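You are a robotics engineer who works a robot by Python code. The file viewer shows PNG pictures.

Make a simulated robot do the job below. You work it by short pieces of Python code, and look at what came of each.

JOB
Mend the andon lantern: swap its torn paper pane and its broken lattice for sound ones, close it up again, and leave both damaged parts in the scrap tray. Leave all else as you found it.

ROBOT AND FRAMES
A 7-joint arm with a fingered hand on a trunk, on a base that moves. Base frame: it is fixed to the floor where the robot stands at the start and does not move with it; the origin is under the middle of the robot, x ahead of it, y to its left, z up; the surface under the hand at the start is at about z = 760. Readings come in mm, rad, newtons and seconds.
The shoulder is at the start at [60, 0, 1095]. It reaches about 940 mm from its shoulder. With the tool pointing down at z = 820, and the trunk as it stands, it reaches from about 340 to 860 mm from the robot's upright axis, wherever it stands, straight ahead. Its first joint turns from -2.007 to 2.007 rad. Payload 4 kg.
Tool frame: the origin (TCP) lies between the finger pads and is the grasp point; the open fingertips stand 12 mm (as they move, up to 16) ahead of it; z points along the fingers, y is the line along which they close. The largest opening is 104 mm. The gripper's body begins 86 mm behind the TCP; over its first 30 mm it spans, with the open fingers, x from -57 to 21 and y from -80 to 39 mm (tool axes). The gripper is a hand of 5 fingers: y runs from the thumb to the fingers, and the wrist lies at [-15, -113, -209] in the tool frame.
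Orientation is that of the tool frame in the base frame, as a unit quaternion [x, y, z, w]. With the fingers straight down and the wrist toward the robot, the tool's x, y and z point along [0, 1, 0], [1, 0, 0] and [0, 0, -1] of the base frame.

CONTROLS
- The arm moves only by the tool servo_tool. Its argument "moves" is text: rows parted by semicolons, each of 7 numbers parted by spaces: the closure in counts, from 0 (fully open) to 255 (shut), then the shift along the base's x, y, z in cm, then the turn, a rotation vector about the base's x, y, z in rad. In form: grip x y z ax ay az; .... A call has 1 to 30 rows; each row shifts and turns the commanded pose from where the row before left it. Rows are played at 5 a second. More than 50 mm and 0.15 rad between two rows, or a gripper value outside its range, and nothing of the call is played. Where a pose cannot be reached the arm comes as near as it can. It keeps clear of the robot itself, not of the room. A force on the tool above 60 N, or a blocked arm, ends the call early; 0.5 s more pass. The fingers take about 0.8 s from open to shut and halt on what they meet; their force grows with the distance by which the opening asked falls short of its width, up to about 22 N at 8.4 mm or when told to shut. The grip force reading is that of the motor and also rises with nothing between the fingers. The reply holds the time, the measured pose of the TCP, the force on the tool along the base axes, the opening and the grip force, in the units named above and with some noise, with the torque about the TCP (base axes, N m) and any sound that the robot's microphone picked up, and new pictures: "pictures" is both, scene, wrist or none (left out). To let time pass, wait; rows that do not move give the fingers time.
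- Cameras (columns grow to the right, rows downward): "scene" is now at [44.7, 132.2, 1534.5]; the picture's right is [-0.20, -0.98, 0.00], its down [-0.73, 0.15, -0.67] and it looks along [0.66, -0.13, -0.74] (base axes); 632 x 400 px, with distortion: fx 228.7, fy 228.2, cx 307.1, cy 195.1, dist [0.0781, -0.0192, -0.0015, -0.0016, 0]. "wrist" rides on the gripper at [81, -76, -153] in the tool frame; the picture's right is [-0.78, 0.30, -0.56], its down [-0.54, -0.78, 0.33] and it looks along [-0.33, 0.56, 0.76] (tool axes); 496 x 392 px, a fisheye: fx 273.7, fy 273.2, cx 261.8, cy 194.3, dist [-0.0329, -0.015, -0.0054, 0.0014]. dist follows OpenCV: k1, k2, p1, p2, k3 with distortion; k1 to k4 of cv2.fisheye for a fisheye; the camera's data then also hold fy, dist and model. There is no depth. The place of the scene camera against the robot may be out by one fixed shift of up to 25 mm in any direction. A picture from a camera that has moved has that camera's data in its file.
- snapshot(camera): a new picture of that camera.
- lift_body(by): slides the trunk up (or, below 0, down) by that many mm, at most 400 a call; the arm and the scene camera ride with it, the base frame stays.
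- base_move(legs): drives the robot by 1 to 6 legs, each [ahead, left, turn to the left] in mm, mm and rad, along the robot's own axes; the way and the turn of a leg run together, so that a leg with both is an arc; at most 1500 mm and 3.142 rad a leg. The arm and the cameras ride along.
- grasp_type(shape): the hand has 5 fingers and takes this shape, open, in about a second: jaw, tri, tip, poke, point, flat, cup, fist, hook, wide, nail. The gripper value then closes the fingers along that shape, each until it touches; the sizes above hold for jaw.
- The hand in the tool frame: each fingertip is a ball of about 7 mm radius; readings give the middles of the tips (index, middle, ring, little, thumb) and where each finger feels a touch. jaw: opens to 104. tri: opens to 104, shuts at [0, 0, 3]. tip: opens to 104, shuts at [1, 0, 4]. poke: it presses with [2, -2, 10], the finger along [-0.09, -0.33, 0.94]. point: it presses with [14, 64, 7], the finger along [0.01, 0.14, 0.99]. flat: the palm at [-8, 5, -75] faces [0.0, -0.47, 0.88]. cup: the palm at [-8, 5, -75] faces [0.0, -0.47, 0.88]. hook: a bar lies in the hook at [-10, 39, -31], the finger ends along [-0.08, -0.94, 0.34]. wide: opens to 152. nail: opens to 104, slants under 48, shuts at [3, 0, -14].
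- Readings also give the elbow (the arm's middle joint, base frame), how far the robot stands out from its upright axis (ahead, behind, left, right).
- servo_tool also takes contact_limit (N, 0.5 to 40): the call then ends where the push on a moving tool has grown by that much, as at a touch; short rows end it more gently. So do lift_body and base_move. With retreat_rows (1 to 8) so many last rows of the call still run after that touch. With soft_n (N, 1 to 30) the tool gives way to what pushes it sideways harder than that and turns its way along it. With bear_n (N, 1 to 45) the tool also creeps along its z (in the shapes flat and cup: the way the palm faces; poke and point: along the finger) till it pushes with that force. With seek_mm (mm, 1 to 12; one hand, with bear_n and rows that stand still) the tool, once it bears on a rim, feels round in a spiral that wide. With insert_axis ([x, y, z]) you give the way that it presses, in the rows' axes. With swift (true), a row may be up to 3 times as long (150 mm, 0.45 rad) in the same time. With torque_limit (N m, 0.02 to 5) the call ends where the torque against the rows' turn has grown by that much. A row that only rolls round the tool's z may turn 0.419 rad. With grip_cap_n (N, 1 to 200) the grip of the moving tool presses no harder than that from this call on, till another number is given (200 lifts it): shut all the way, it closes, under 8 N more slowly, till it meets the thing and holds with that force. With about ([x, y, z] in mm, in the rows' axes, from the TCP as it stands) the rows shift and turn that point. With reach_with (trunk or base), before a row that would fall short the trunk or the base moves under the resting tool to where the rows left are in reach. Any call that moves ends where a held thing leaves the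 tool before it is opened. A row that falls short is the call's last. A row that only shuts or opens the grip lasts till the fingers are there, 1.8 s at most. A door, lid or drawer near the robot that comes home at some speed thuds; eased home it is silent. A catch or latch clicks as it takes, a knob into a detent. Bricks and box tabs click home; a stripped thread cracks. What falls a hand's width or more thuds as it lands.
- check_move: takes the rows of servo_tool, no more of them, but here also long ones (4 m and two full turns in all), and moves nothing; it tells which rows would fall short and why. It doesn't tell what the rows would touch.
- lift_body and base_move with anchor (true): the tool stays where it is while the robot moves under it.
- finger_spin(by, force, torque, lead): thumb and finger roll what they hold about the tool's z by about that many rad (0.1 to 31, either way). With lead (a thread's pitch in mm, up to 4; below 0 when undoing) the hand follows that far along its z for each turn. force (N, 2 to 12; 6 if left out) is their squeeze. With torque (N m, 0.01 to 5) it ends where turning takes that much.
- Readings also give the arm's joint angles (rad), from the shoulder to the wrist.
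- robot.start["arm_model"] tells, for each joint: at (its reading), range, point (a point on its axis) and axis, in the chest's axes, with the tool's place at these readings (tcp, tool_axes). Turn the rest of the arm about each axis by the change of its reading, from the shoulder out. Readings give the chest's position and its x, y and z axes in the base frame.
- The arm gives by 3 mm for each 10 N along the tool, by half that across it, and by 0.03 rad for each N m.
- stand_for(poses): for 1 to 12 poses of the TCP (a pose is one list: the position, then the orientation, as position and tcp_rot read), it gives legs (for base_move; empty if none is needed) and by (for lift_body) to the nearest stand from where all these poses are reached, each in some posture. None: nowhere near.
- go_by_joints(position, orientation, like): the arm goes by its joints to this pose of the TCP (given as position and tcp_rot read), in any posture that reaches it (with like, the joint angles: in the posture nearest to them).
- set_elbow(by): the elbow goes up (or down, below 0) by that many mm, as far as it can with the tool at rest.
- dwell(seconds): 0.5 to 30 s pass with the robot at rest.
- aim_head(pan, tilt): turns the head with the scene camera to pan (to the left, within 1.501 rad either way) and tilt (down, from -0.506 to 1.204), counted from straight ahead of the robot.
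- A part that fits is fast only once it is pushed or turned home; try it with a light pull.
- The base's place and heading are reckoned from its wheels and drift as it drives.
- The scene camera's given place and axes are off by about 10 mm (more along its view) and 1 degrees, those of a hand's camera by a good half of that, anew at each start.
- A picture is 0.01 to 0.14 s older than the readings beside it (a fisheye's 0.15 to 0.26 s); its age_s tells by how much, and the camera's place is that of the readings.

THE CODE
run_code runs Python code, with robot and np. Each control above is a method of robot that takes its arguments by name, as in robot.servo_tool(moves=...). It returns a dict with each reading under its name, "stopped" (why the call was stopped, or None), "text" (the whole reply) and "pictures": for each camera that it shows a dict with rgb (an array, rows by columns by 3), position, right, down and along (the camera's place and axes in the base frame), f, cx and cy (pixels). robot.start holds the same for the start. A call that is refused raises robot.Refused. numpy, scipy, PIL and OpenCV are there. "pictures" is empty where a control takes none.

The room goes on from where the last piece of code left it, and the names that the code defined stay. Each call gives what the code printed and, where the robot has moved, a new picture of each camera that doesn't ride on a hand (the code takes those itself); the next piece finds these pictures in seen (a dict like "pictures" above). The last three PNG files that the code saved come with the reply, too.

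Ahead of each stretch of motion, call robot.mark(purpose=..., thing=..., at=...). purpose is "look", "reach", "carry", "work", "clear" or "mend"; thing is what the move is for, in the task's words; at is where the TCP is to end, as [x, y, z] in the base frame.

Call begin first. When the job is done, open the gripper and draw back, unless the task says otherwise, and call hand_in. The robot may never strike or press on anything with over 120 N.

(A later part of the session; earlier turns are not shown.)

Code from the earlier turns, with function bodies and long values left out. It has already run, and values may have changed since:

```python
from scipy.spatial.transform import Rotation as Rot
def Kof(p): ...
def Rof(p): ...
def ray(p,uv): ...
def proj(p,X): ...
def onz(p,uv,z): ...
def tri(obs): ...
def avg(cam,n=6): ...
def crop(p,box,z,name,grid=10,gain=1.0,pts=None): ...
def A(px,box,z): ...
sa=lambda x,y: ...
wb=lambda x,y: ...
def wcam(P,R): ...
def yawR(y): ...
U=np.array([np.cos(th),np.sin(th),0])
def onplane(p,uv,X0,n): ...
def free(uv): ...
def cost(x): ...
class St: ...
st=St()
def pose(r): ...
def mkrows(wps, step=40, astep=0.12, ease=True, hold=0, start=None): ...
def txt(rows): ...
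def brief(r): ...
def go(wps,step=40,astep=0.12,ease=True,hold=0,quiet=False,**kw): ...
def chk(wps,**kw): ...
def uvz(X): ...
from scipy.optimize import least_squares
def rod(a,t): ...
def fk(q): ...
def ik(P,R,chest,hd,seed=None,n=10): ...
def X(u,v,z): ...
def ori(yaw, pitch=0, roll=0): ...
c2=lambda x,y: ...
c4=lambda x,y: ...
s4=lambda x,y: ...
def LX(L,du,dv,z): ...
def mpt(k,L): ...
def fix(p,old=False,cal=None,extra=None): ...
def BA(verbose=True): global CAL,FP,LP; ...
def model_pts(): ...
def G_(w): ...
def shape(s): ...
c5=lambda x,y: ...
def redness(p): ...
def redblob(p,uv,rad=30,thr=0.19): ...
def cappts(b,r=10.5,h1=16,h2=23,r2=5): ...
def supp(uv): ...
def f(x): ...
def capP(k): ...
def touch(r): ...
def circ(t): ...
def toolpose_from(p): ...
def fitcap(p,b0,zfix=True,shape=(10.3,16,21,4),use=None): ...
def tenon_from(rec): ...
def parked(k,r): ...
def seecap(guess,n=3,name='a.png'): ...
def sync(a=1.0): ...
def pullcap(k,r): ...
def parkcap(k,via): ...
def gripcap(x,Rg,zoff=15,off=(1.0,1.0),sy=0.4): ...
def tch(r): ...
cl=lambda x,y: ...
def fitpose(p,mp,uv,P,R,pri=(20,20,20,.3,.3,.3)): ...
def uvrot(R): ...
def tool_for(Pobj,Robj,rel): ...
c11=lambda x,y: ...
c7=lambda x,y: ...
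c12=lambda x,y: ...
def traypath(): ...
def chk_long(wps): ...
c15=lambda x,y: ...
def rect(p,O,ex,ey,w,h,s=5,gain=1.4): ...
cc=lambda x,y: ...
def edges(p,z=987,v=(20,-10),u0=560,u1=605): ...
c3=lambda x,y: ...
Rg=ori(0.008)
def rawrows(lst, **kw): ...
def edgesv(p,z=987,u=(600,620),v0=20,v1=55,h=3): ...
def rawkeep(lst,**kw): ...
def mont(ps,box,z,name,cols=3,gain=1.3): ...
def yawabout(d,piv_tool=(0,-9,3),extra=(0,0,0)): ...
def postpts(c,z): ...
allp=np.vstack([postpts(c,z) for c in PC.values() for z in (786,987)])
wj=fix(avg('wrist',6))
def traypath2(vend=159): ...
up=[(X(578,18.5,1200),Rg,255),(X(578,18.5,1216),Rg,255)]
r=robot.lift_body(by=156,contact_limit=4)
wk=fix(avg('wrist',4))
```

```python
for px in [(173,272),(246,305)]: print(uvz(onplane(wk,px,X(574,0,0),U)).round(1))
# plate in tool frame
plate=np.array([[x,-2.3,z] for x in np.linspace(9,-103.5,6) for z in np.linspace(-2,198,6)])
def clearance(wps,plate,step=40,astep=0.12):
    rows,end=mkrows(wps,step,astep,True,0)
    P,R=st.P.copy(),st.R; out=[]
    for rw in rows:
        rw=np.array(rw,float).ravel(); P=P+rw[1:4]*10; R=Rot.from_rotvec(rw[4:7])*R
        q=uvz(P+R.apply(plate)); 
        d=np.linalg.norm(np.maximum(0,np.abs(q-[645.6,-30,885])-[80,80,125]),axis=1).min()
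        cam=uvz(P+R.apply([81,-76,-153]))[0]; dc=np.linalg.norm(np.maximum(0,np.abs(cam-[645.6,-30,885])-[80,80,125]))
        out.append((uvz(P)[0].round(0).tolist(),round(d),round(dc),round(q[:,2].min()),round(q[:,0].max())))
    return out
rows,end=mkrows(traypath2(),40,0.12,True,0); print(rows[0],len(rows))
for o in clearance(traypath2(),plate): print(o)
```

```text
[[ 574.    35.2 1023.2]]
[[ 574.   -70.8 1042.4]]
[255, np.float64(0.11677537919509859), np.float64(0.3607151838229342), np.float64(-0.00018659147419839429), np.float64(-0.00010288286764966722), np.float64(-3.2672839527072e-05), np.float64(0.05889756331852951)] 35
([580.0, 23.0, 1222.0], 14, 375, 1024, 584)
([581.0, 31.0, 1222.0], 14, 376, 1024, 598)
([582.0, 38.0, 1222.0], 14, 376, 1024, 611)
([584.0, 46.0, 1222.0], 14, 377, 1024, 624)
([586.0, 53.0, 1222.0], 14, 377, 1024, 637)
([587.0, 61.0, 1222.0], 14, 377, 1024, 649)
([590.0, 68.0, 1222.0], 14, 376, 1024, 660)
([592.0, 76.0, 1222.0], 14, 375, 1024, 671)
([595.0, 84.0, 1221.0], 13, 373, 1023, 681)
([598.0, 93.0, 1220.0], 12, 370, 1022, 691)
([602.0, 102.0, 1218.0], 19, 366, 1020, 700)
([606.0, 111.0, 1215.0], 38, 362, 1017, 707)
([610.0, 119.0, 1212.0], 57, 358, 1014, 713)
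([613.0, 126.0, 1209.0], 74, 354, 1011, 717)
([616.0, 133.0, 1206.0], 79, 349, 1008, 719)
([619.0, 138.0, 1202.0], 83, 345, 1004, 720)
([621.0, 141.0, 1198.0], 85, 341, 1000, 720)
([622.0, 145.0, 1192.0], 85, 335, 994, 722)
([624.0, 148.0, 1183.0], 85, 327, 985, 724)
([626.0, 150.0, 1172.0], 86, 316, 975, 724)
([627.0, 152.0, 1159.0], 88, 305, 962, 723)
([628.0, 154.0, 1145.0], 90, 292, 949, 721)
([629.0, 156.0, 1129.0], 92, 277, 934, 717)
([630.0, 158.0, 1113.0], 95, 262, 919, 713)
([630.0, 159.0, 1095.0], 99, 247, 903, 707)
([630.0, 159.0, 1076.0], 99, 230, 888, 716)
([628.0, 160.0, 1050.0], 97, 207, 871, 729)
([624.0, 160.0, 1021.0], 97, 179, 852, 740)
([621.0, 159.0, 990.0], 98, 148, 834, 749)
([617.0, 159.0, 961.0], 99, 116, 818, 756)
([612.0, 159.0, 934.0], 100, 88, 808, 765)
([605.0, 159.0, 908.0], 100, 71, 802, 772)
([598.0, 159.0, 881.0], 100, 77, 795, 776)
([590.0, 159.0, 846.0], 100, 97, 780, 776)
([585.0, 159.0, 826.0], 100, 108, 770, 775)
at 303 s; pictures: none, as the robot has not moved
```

```python
robot.mark(purpose='carry',thing='broken lattice',at=[float(x) for x in X(585,159,826)])
r=go(traypath2()[:4])
wl=fix(avg('wrist',4))
P,R=pose(r)
corn=np.array([[9,-2.3,-2],[9,-2.3,198],[-103.5,-2.3,198],[-103.5,-2.3,-2]])
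trayp=np.array([X(u,v,783) for u in (530,800) for v in (122,290)])
crop(wl,(0,0,496,392),2.4,'a.png',gain=1.3,pts=np.vstack([P+R.apply(corn),trayp]),grid=0)
sl=fix(avg('scene',4)); crop(sl,(220,190,400,360),5,'b.png',gain=1.4,pts=np.vstack([P+R.apply(corn),trayp]))
```

```text
time_s: 309.9 | position: [633.6, 43.5, 948.6] | tcp_rot: [-0.59, 0.708, -0.298, 0.249] | ft_force: [-0.7, 0.1, 0.0] | wrist_torque: [-0.02, 0.03, -0.03] | grip_width: 2.7 | finger_force: 10.0 | fingertips: [[8.5, 4.7, 1.7], [-9.0, 4.4, 1.7], [-25.5, -5.4, -65.4], [-37.3, -4.8, -69.8], [-0.1, -10.1, 2.7]] | touch: [[8.2, 0.3, 2.9], [-8.0, 0.3, 3.5], -, -, [0.1, -6.2, 3.0]] | joint angles: [0.445, 1.62, 0.869, 2.042, -2.161, 1.016, -1.309] | elbow: [557.6, -220.2, 1370.8] | joints allow a turn about the tool's z of: [0.873, -3.491]
   err [-0.2  0.3 -1.4] [0.001 0.002 0.004] stopped: None rows 31
at 310 s; pictures: scene, a.png, b.png
```

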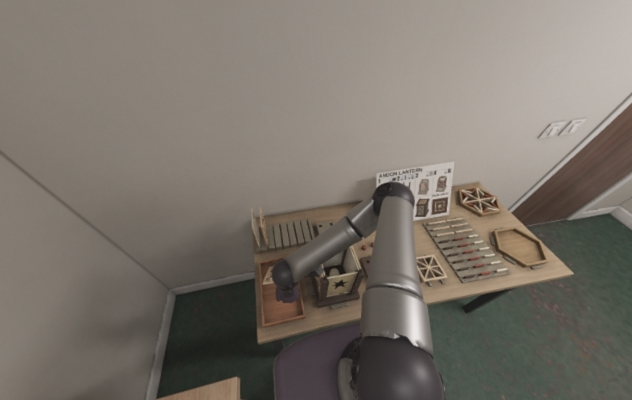

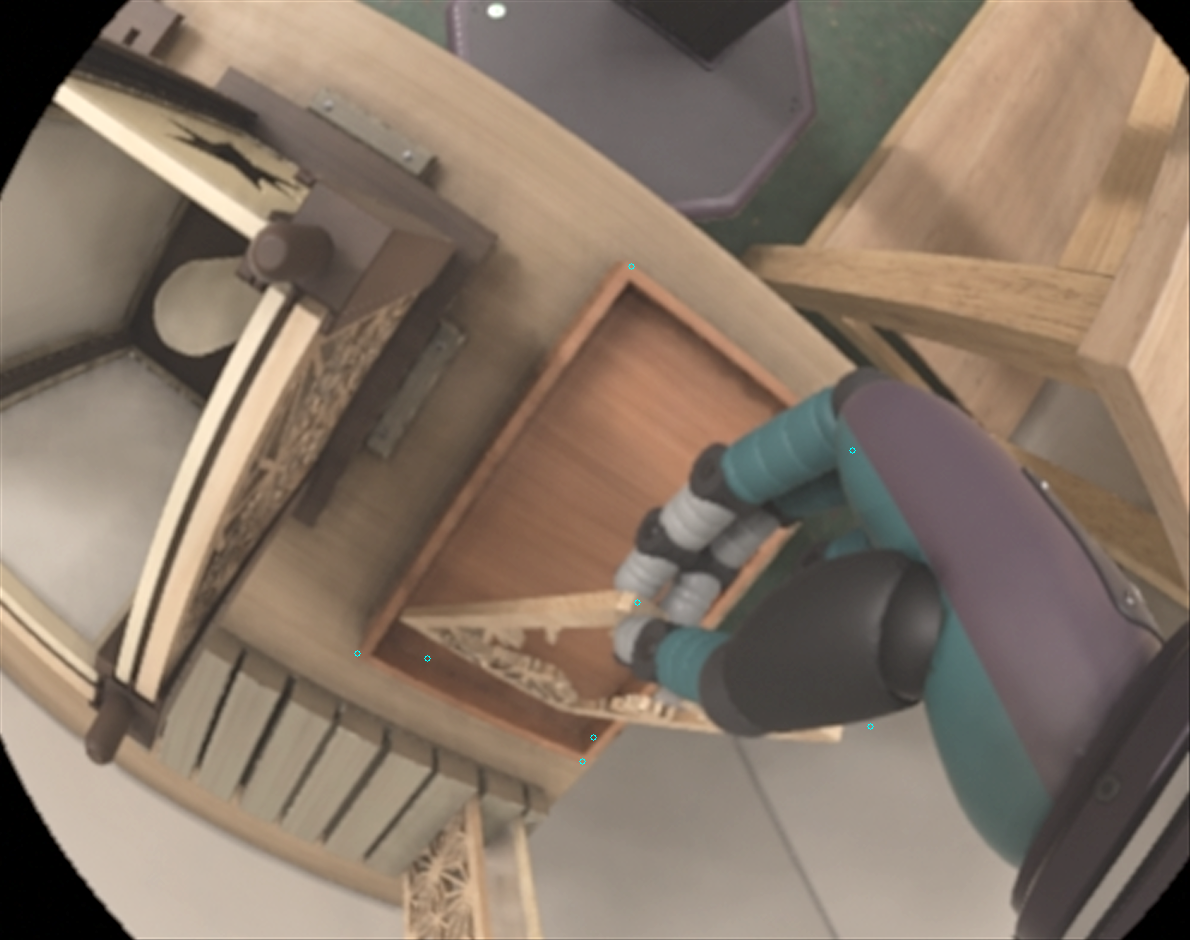

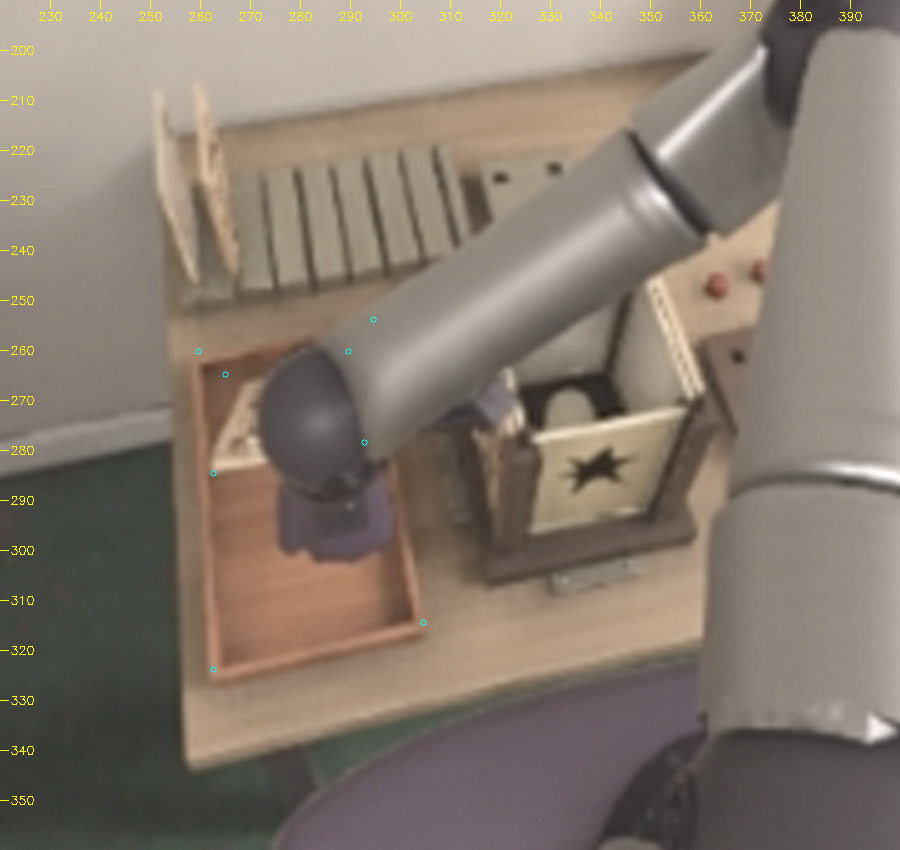

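```python
uv=np.array([[403,617],[565,712],[840,735]])/2.4
def fitplate(p,P,R,model,uv,piv=np.array([0,-2.5,3.])):
    def f(x):
        q=Rot.from_rotvec(x[:3]).apply(model-piv)+piv+x[3:]
        return np.r_[(proj(p,P+R.apply(q))-uv).ravel(),x[3:]/1.0]
    s=least_squares(f,np.zeros(6)); x=s.x
    return x,s.fun
x,res=fitplate(wl,P,R,corn[1:],uv); print(x.round(3),res.round(1))
piv=np.array([0,-2.5,3.]); cq=Rot.from_rotvec(x[:3]).apply(corn-piv)+piv+x[3:]
print(uvz(P+R.apply(cq)))
for px in [(625,260),(360,650),(585,762)]: print(uvz(onz(wl,np.array(px)/2.4,783)))
for nm,(Pp,Rp,_) in zip('abc',[(X(598,168,880),ori(np.pi,1.12),0),(X(585,168,835),ori(np.pi,1.35),0),(X(580,168,815),ori(np.pi,1.40),0)]):
    print(nm,uvz(Pp+Rp.apply(cq)).tolist())
chk_long([(X(598,168,880),ori(np.pi,1.12),255),(X(585,168,835),ori(np.pi,1.35),255),(X(580,168,815),ori(np.pi,1.40),255)])
```

```text
[-0.066  0.106  0.033  0.68   0.217  0.731] [ 0.8  0.7 -1.6 -0.9  1.4  0.5  0.7  0.2  0.7]
[[614.7 150.2 951.7]
 [747.5 130.  803.4]
 [758.  241.8 797.5]
 [625.2 262.1 945.8]]
[[529.3 117.5 783. ]]
[[796.8 121.9 783. ]]
[[799.4 291.8 783. ]]
a [[597.0, 158.9, 882.9], [769.7, 138.0, 784.4], [782.0, 249.8, 782.1], [609.2, 270.7, 880.7]]
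b [[583.3, 158.9, 837.6], [774.0, 138.0, 781.0], [786.5, 249.8, 781.7], [595.8, 270.7, 838.2]]
c [[578.2, 158.9, 817.5], [771.5, 138.0, 770.5], [783.9, 249.8, 771.8], [590.6, 270.7, 818.7]]
every row is in reach
fingertips at the last pose, as now bent (base frame): [[600.0, 50.0, 808.0], [603.0, 66.0, 809.0], [543.0, 94.0, 829.0], [540.0, 106.0, 831.0], [605.0, 57.0, 823.0]]
at 310 s; pictures: scene
```

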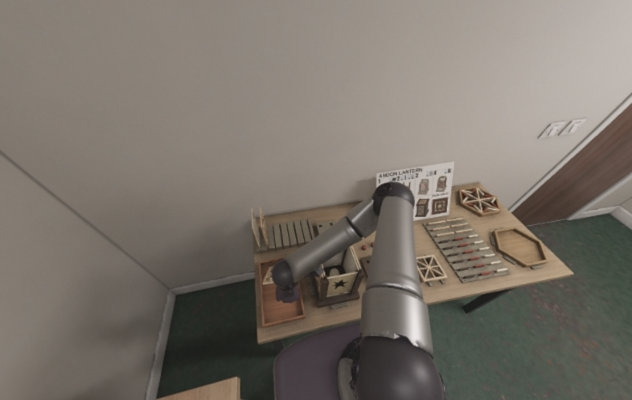

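```python
r=go([(X(596,165,880),ori(np.pi+0.04,1.10),255),(X(582,166,838),ori(np.pi+0.07,1.27),255)],step=30,quiet=True)
r=go([(X(578,166,821),ori(np.pi+0.07,1.30),255)],step=6,contact_limit=4,hold=1)
wm=fix(avg('wrist',4))
P,R=pose(r)
crop(wm,(0,0,496,392),2.4,'a.png',gain=1.3,pts=np.vstack([P+R.apply(cq),trayp]),grid=0)
```

```text
err [-0.8  1.8 -3.8] [ 0.003 -0.002  0.005] stopped: None rows 5
time_s: 313.0 | position: [600.6, 56.9, 822.0] | tcp_rot: [-0.532, 0.596, -0.475, 0.369] | ft_force: [-1.2, -0.4, 0.4] | wrist_torque: [0.01, 0.01, 0.01] | grip_width: 0.0 | finger_force: 10.3 | fingertips: [[7.5, 6.7, 3.2], [-9.6, 3.5, 3.2], [-25.5, -5.4, -65.4], [-37.3, -4.8, -69.8], [-0.3, -10.1, 4.4]] | touch: [[7.8, 0.3, 2.8], [-9.1, 0.3, 3.8], -, -, [0.1, -6.5, 4.7]] | joint angles: [-0.049, 1.981, 0.433, 1.756, -2.864, 1.316, -0.48] | elbow: [594.4, -59.3, 1250.8] | joints allow a turn about the tool's z of: [0.0, -0.349] | stopped in row 5: the force on the tool changed by as much as was asked; the commanded pose now lies on the row's line, as far along as the tool got
   err [1.9 0.1 1. ] [0.003 0.009 0.003] stopped: stopped in row 5: the force on the tool changed by as much as was asked; the commanded pose now lies on the row's line, as far along as the tool got rows 5
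at 313 s; pictures: scene, a.png
```

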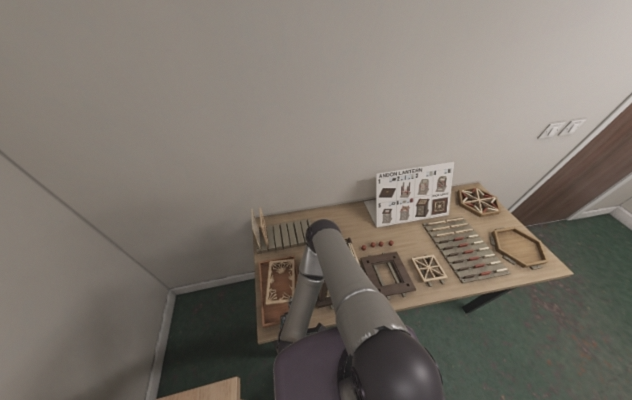

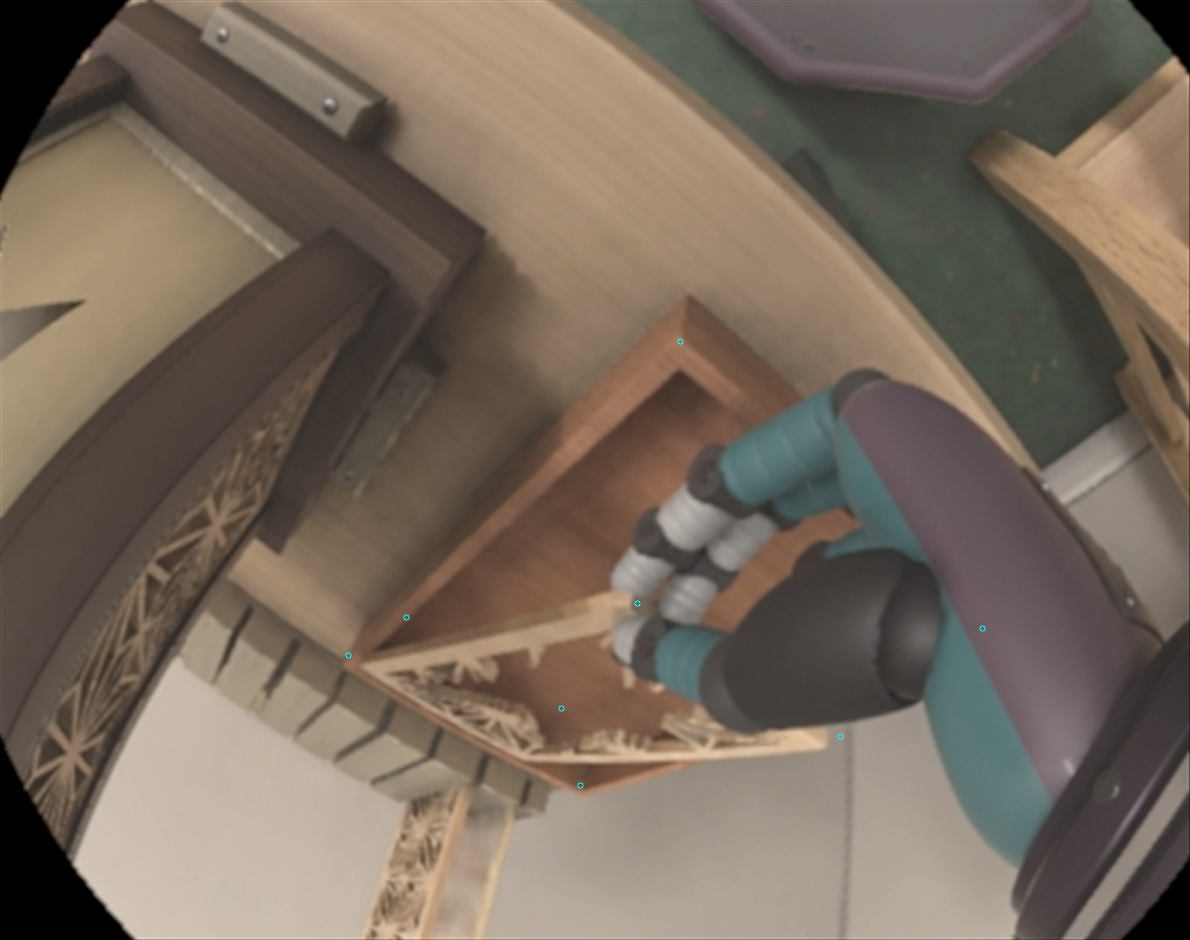

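```python
uv=np.array([[362,666],[535,761],[826,744]])/2.4
x,res=fitplate(wm,P,R,corn[1:],uv); print(x.round(3),res.round(1))
cq=Rot.from_rotvec(x[:3]).apply(corn-piv)+piv+x[3:]
print(uvz(P+R.apply(cq)))
crop(wm,(130,220,300,345),7,'a.png',gain=1.5,pts=np.vstack([P+R.apply(cq),trayp]),grid=0)
sm=fix(avg('scene',6)); crop(sm,(245,240,325,340),10,'b.png',gain=1.4,pts=np.vstack([P+R.apply(cq),trayp]))
```

```text
[ 0.116  0.143  0.049  0.892 -0.593  1.018] [ 2.4  0.4 -3.4 -0.5  2.1 -0.2  0.9 -0.6  1. ]
[[578.5 157.5 824.9]
 [774.3 130.7 794. ]
 [788.7 242.2 788.5]
 [592.9 268.9 819.5]]
at 313 s; pictures: a.png, b.png
```

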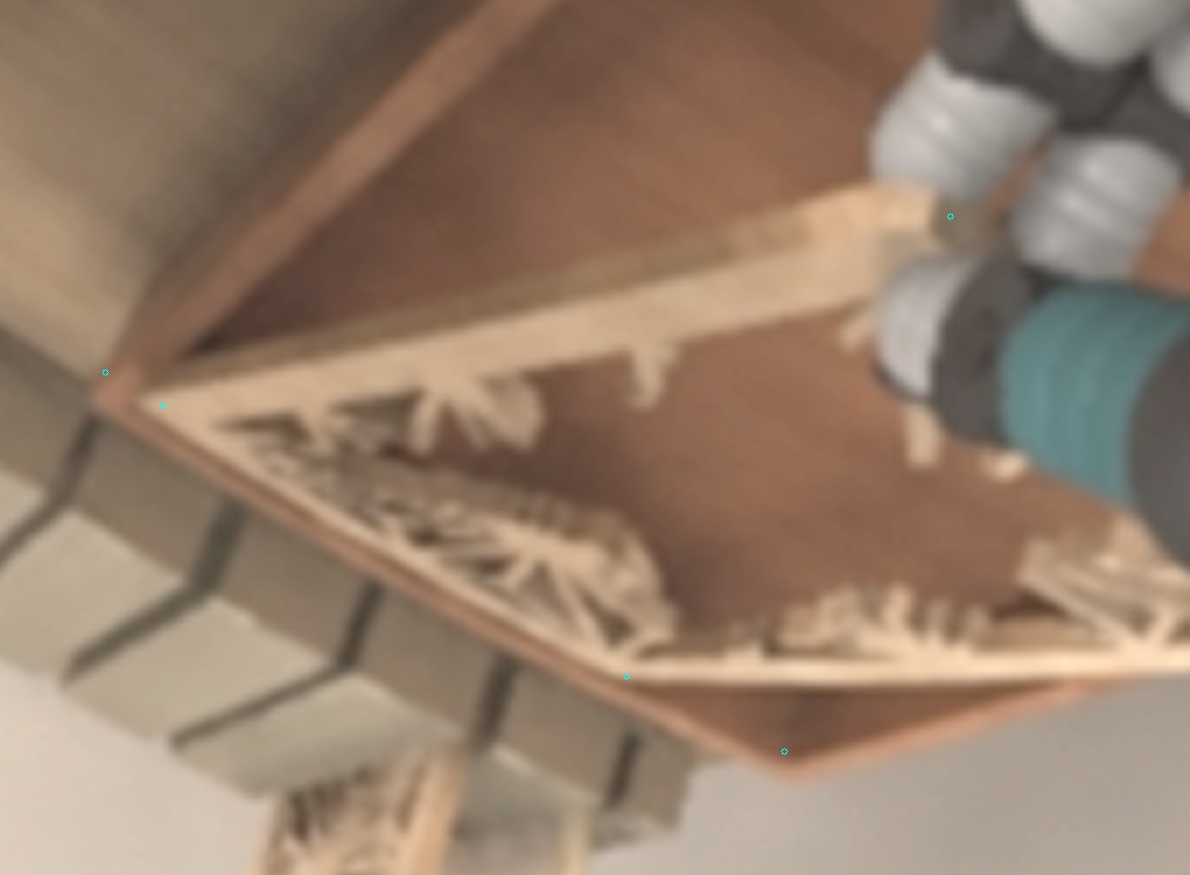

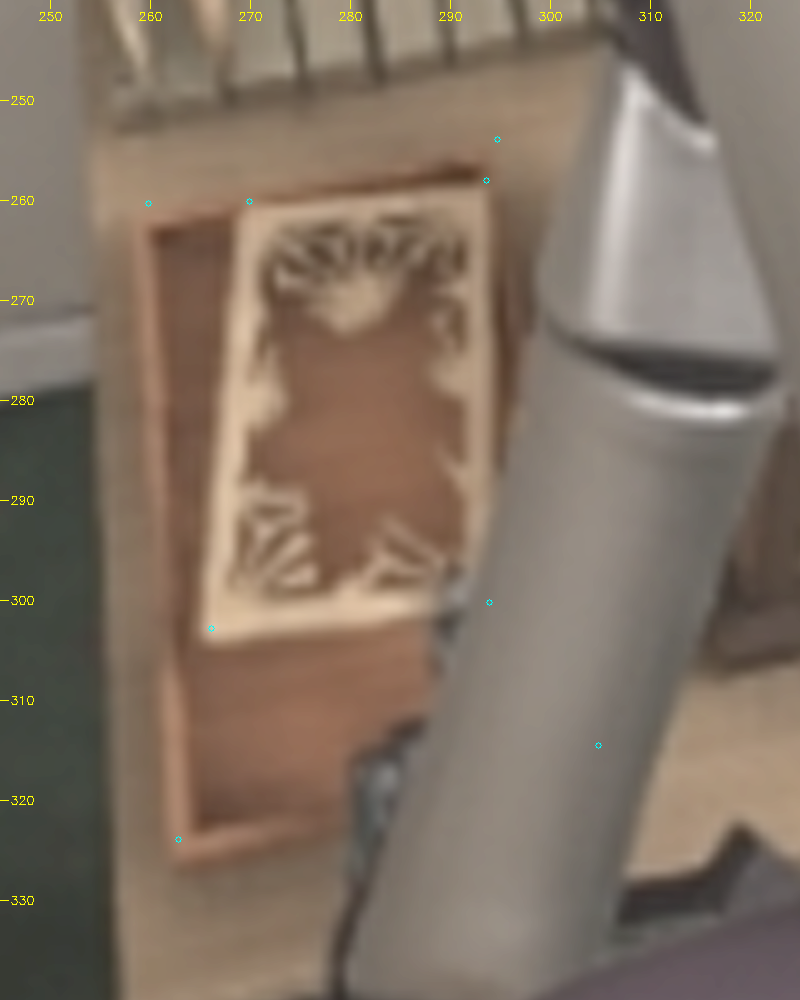

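```python
wps=[(X(572,169,824),ori(np.pi+0.17,1.27),255)]
chk(wps)
r=go(wps,step=5,astep=0.035,hold=2,contact_limit=5)
wm=fix(avg('wrist',4)); P,R=pose(r)
crop(wm,(100,100,400,345),4,'a.png',gain=1.5,pts=np.vstack([trayp]),grid=20)
sm=fix(avg('scene',6)); crop(sm,(245,240,325,340),10,'b.png',gain=1.4)
```

```text
1 every row is in reach
fingertips at the last pose, as now bent (base frame): [[592.0, 51.0, 819.0], [595.0, 68.0, 818.0], [536.0, 97.0, 844.0], [533.0, 109.0, 844.0], [599.0, 61.0, 832.0]]
time_s: 314.3 | position: [591.9, 60.3, 823.4] | tcp_rot: [-0.565, 0.574, -0.486, 0.34] | ft_force: [0.4, 0.3, 1.7] | mean force: [0.48, 0.16, 1.57] | wrist_torque: [0.05, 0.05, -0.05] | grip_width: 0.0 | finger_force: 10.0 | fingertips: [[7.5, 6.7, 3.2], [-8.2, 2.6, 2.9], [-25.5, -5.4, -65.4], [-37.3, -4.8, -69.8], [0.9, -9.6, 4.0]] | touch: [[9.0, 1.5, 2.9], [-8.7, -0.8, 4.6], -, -, [-0.1, -6.4, 4.1]] | joint angles: [-0.209, 1.93, 0.401, 1.754, -2.695, 1.293, -0.456] | elbow: [605.9, -7.9, 1264.5] | joints allow a turn about the tool's z of: [0.175, -0.524]
   err [-1.4 -0.6 -0.6] [ 0.003 -0.     0.001] stopped: None rows 6
at 314 s; pictures: scene, a.png, b.png
```

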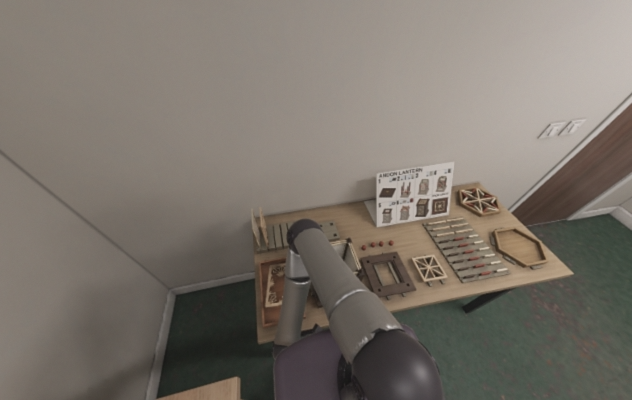

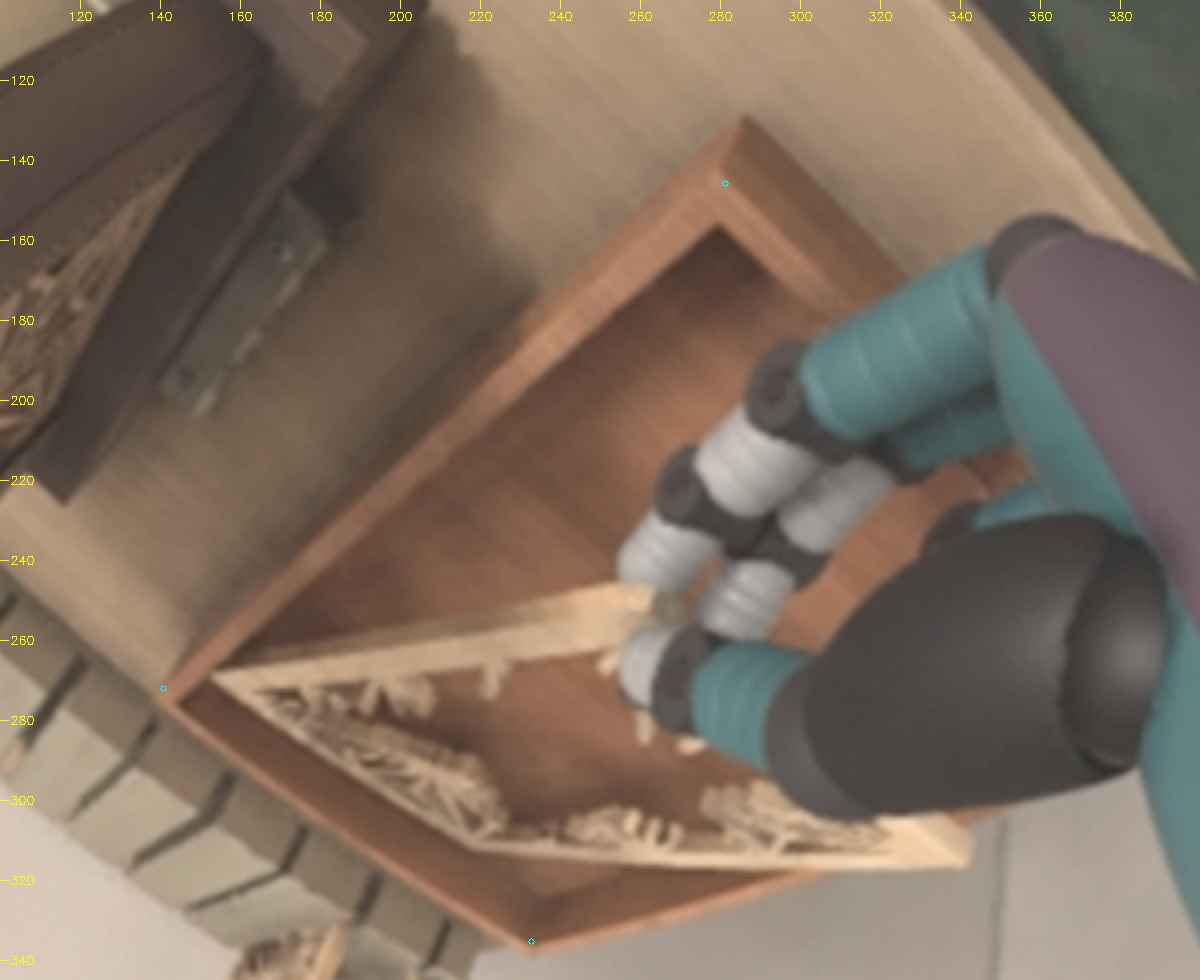

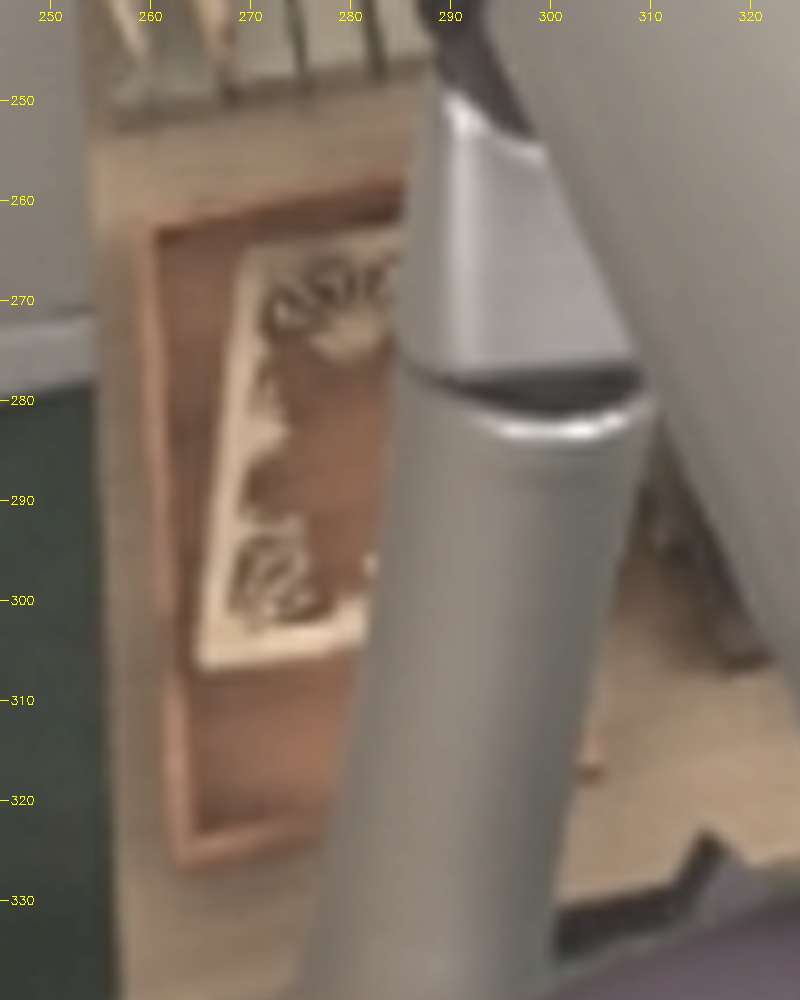

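```python
uv=np.array([[153,269],[220,312.5],[342,316.5]])
c2_=corn.copy(); c2_[:,1]=-5.3
x,res=fitplate(wm,P,R,c2_[1:],uv); print(x.round(3),res.round(1))
cq=Rot.from_rotvec(x[:3]).apply(c2_-piv)+piv+x[3:]
print(uvz(P+R.apply(cq)))
for nm,px in dict(farR_out=(139,274),farR_in=(145,275.5),nearR_in=(279.5,156),farL_out=(233,338.5),farL_in=(233,335)).items(): print(nm,uvz(onz(wm,px,784)))
crop(wm,(130,240,250,345),9,'a.png',gain=1.7,grid=10)
```

```text
[ 0.056  0.159  0.101  0.796 -0.415  1.399] [ 1.  -0.  -2.1 -0.4  2.3  0.2  0.8 -0.4  1.4]
[[570.5 159.9 829.7]
 [763.2 130.1 785.3]
 [777.7 241.1 773.7]
 [585.  270.9 818.1]]
farR_out [[806.7 122.  784. ]]
farR_in [[798.1 129.2 784. ]]
nearR_in [[536.  126.3 784. ]]
farL_out [[807.8 296.5 784. ]]
farL_in [[796.4 287.8 784. ]]
at 314 s; pictures: a.png
```

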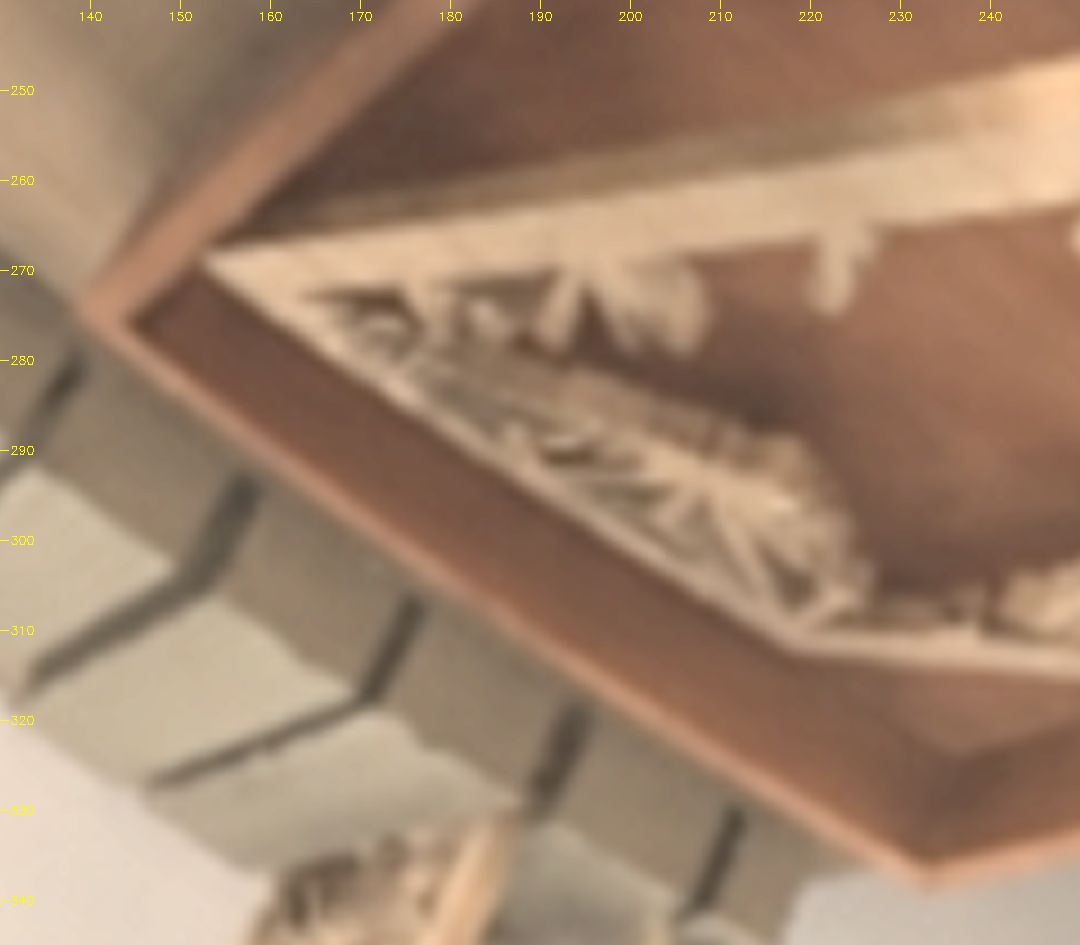

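```python
robot.mark(purpose='clear',thing='broken lattice',at=[float(x) for x in X(540,165,850)])
Rr=ori(np.pi+0.17,1.25)
r=go([(X(572,171,830),Rr,255)],ease=False,quiet=True)
r=go([(None,None,G_(24))],hold=1,quiet=True)
r=go([(X(552,168,835),Rr,G_(24)),(X(540,166,862),ori(np.pi+0.17,1.15),G_(24))],step=14,ease=False)
wm=fix(avg('wrist',4)); P,R=pose(r)
crop(wm,(60,100,400,385),3.4,'a.png',gain=1.5,grid=20)
```

```text
err [ 0.5 -0.2 -0.3] [-0.003  0.001  0.004] stopped: None rows 1
   err [0.8 0.8 0.9] [ 0.001  0.004 -0.002] stopped: None rows 2
time_s: 318.0 | position: [562.0, 62.2, 862.3] | tcp_rot: [-0.587, 0.598, -0.448, 0.313] | ft_force: [0.3, 0.1, 0.3] | wrist_torque: [0.02, 0.02, -0.01] | grip_width: 25.4 | finger_force: 0.1 | fingertips: [[9.2, 19.2, 4.0], [-7.8, 19.7, 3.9], [-25.5, -6.9, -55.0], [-36.4, -7.5, -62.4], [0.0, -20.4, 2.9]] | joint angles: [-0.175, 1.822, 0.44, 1.944, -2.625, 1.274, -0.48] | elbow: [618.6, -18.1, 1301.8] | joints allow a turn about the tool's z of: [0.175, -1.047]
   err [ 0.7 -1.6  0.3] [ 0.002 -0.006 -0.001] stopped: None rows 4
at 318 s; pictures: scene, a.png
```

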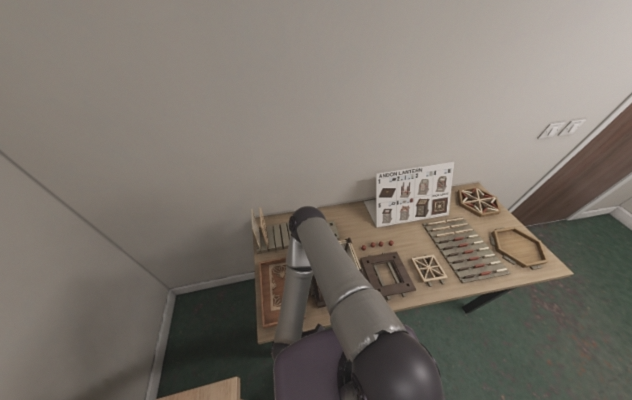

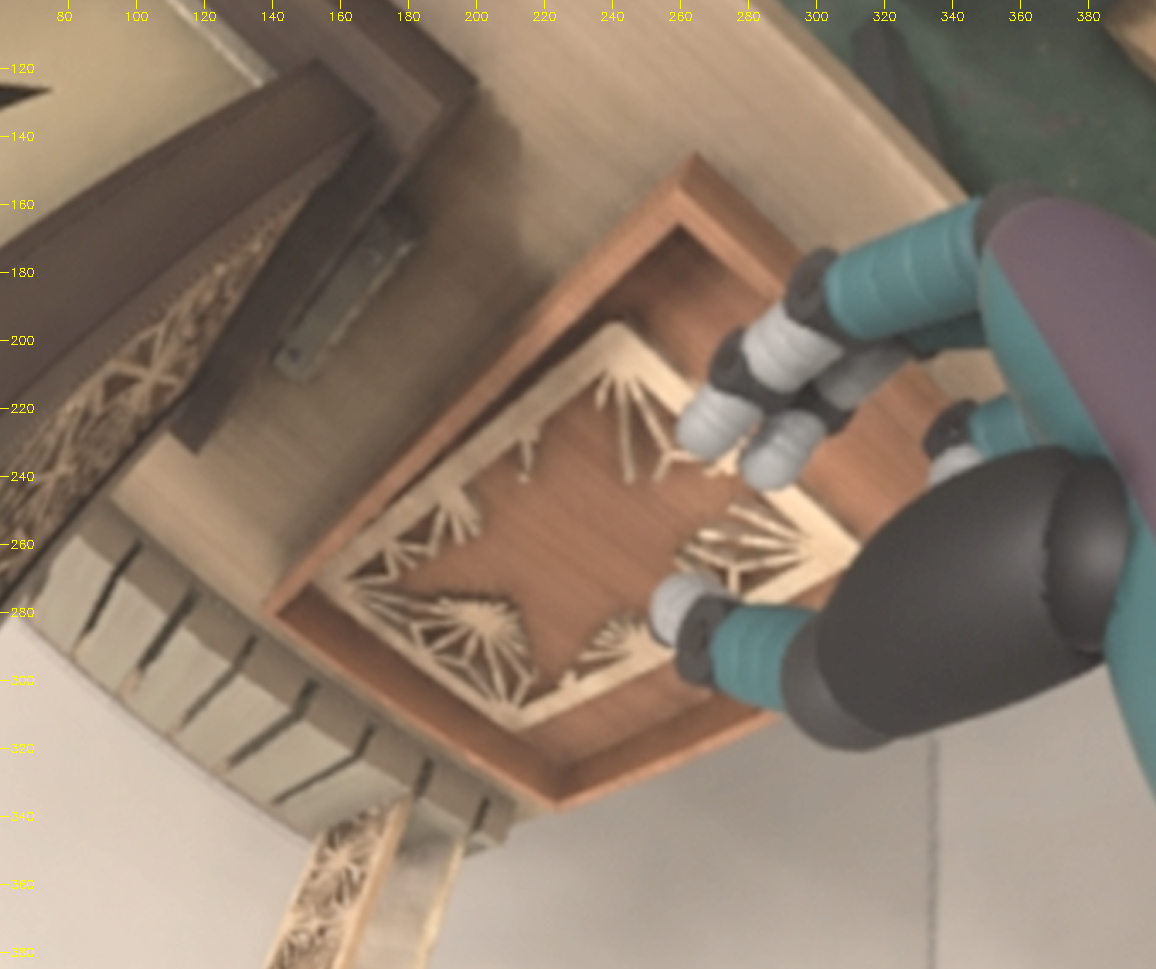

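```python
Rf=ori(np.pi+0.005)
wps=[(X(560,160,960),ori(np.pi+0.1,0.8),G_(24)),(X(585,110,1050),ori(np.pi+0.03,0.35),G_(24)),(X(582,0,1045),ori(np.pi,0.05),G_(24)),(X(582,-29,1008),Rf,G_(24))]
hand=np.array([[x,y,z] for x in(-45,20) for y in(-30,30) for z in (10,-60)])
print([o[1:3] for o in clearance(wps,hand)])
tp=[(X(582,-29,977),Rf,255),(X(582,-29,1215),Rf,255),(X(600,150,1200),Rf,255),(X(625,206,1080),ori(np.pi,0.3),255),(X(605,206,950),ori(np.pi,0.8),255),(X(588,206,880),ori(np.pi,1.1),255),(X(575,206,838),ori(np.pi,1.22),255)]
chk_long(wps+tp[:3]); chk_long(wps[-1:]+tp)
robot.mark(purpose='reach',thing='torn paper pane',at=[float(x) for x in X(582,-29,977)])
r=go(wps)
wn=fix(avg('wrist',4)); P,R=pose(r); print(uvz(P))
print(edges(wn,v=(-40,-70)))
crop(wn,(100,100,400,350),3.6,'a.png',gain=1.5,pts=allp)
```

```text
[(95, 129), (94, 121), (91, 127), (87, 143), (78, 168), (65, 194), (51, 210), (33, 209), (25, 203), (27, 195), (9, 173), (0, 151)]
every row is in reach
fingertips at the last pose, as now bent (base frame): [[596.0, 31.0, 1196.0], [598.0, 48.0, 1196.0], [628.0, 60.0, 1255.0], [631.0, 70.0, 1262.0], [636.0, 33.0, 1197.0]]
every row is in reach
fingertips at the last pose, as now bent (base frame): [[598.0, 88.0, 819.0], [601.0, 105.0, 818.0], [558.0, 130.0, 864.0], [554.0, 142.0, 867.0], [612.0, 94.0, 856.0]]
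time_s: 321.0 | position: [565.1, -137.7, 1007.6] | tcp_rot: [-0.64, 0.768, 0.0, 0.003] | ft_force: [0.6, 0.4, 0.4] | wrist_torque: [0.0, -0.01, 0.01] | grip_width: 24.7 | finger_force: 0.0 | fingertips: [[9.2, 19.2, 4.0], [-9.4, 19.6, 3.2], [-25.5, -6.9, -55.0], [-36.4, -7.5, -62.4], [0.0, -20.4, 2.9]] | joint angles: [0.691, 1.288, 0.71, 1.74, -0.853, 1.218, -2.63] | elbow: [491.3, -270.2, 1487.9] | joints allow a turn about the tool's z of: [5.934, -1.047]
   err [-1.6 -2.1 -0.4] [ 0.004 -0.005 -0.001] stopped: None rows 12
[[ 580.8  -31.4 1007.6]]
[(np.float64(581.8), 60), (np.float64(586.2), -39), (np.float64(589.6), -7), (np.float64(604.7), -4)]
at 321 s; pictures: scene, a.png
```

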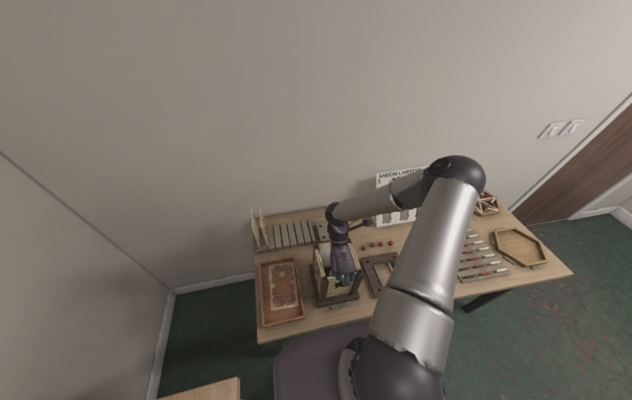

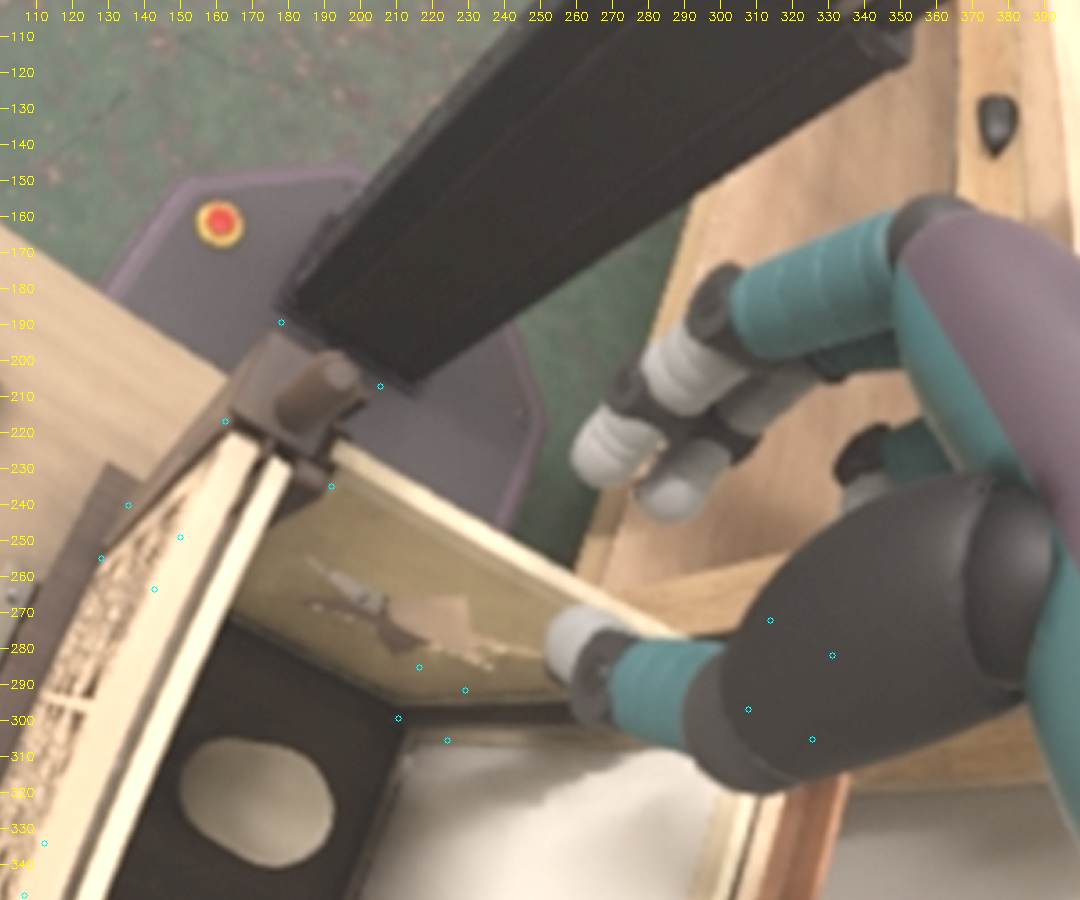

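```python
r=go([(X(582.3,-27.5,981.5),Rf,G_(20))],step=12,hold=1)
print(uvz(pose(r)[0]))
r=rawkeep([(255,0,0,0)]*2,grip_cap_n=14)
robot.mark(purpose='work',thing='torn paper pane',at=[float(x) for x in X(582,-29,1215)])
r=rawkeep([(255,0,0,2),(255,0,0,4),(255,0,0,5),(255,0,0,4),(255,0,0,0),(255,0,0,0)])
wo=fix(avg('wrist',4)); 
crop(wo,(100,100,400,350),3.6,'a.png',gain=1.5,pts=allp)
```

```text
time_s: 322.3 | position: [567.1, -136.0, 981.7] | tcp_rot: [-0.64, 0.768, -0.001, 0.002] | ft_force: [-0.9, 0.2, -0.2] | wrist_torque: [-0.02, -0.01, -0.01] | grip_width: 20.7 | finger_force: 0.0 | fingertips: [[9.0, 16.9, 3.5], [-8.6, 17.1, 3.4], [-25.5, -6.9, -55.0], [-36.4, -7.5, -62.4], [-1.0, -17.3, 3.7]] | joint angles: [0.665, 1.349, 0.677, 1.696, -0.878, 1.187, -2.628] | elbow: [504.3, -269.7, 1465.1] | joints allow a turn about the tool's z of: [4.014, -1.222]
   err [-0.2 -1.9  0.2] [ 0.001 -0.004 -0.001] stopped: None rows 5
[[582.4 -29.4 981.7]]
t 323.9 uvz [[582.3 -29.4 982.1]] F [[-0.3  0.6 -0.7]] mean [[-0.1  0.1 -0. ]] w 0.0 f 14.3 stop None
  tips [[8.2, 5.3, 3.2], [-8.9, 5.7, 2.8], [-24.6, -6.8, -59.8], [-35.8, -7.7, -65.5], [-0.1, -8.1, 3.9]] touch [[8.4, 0.6, 3.8], [-8.6, 0.8, 2.8], None, None, [0.0, -3.4, 2.6]]
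t 325.3 uvz [[580.9 -30.3 997.6]] F [[-1.  -0.1 -0.9]] mean [[-0.1 -0.5  0. ]] w 0.0 f 14.4 stop None
  tips [[9.0, 4.5, 4.9], [-8.9, 5.7, 2.8], [-25.3, -4.2, -66.4], [-37.1, -6.4, -70.1], [-0.1, -8.1, 3.9]] touch [[8.5, 0.5, 5.0], [-9.2, 0.7, 2.4], None, None, [-0.7, -3.4, 3.0]]
at 325 s; pictures: scene, a.png
```

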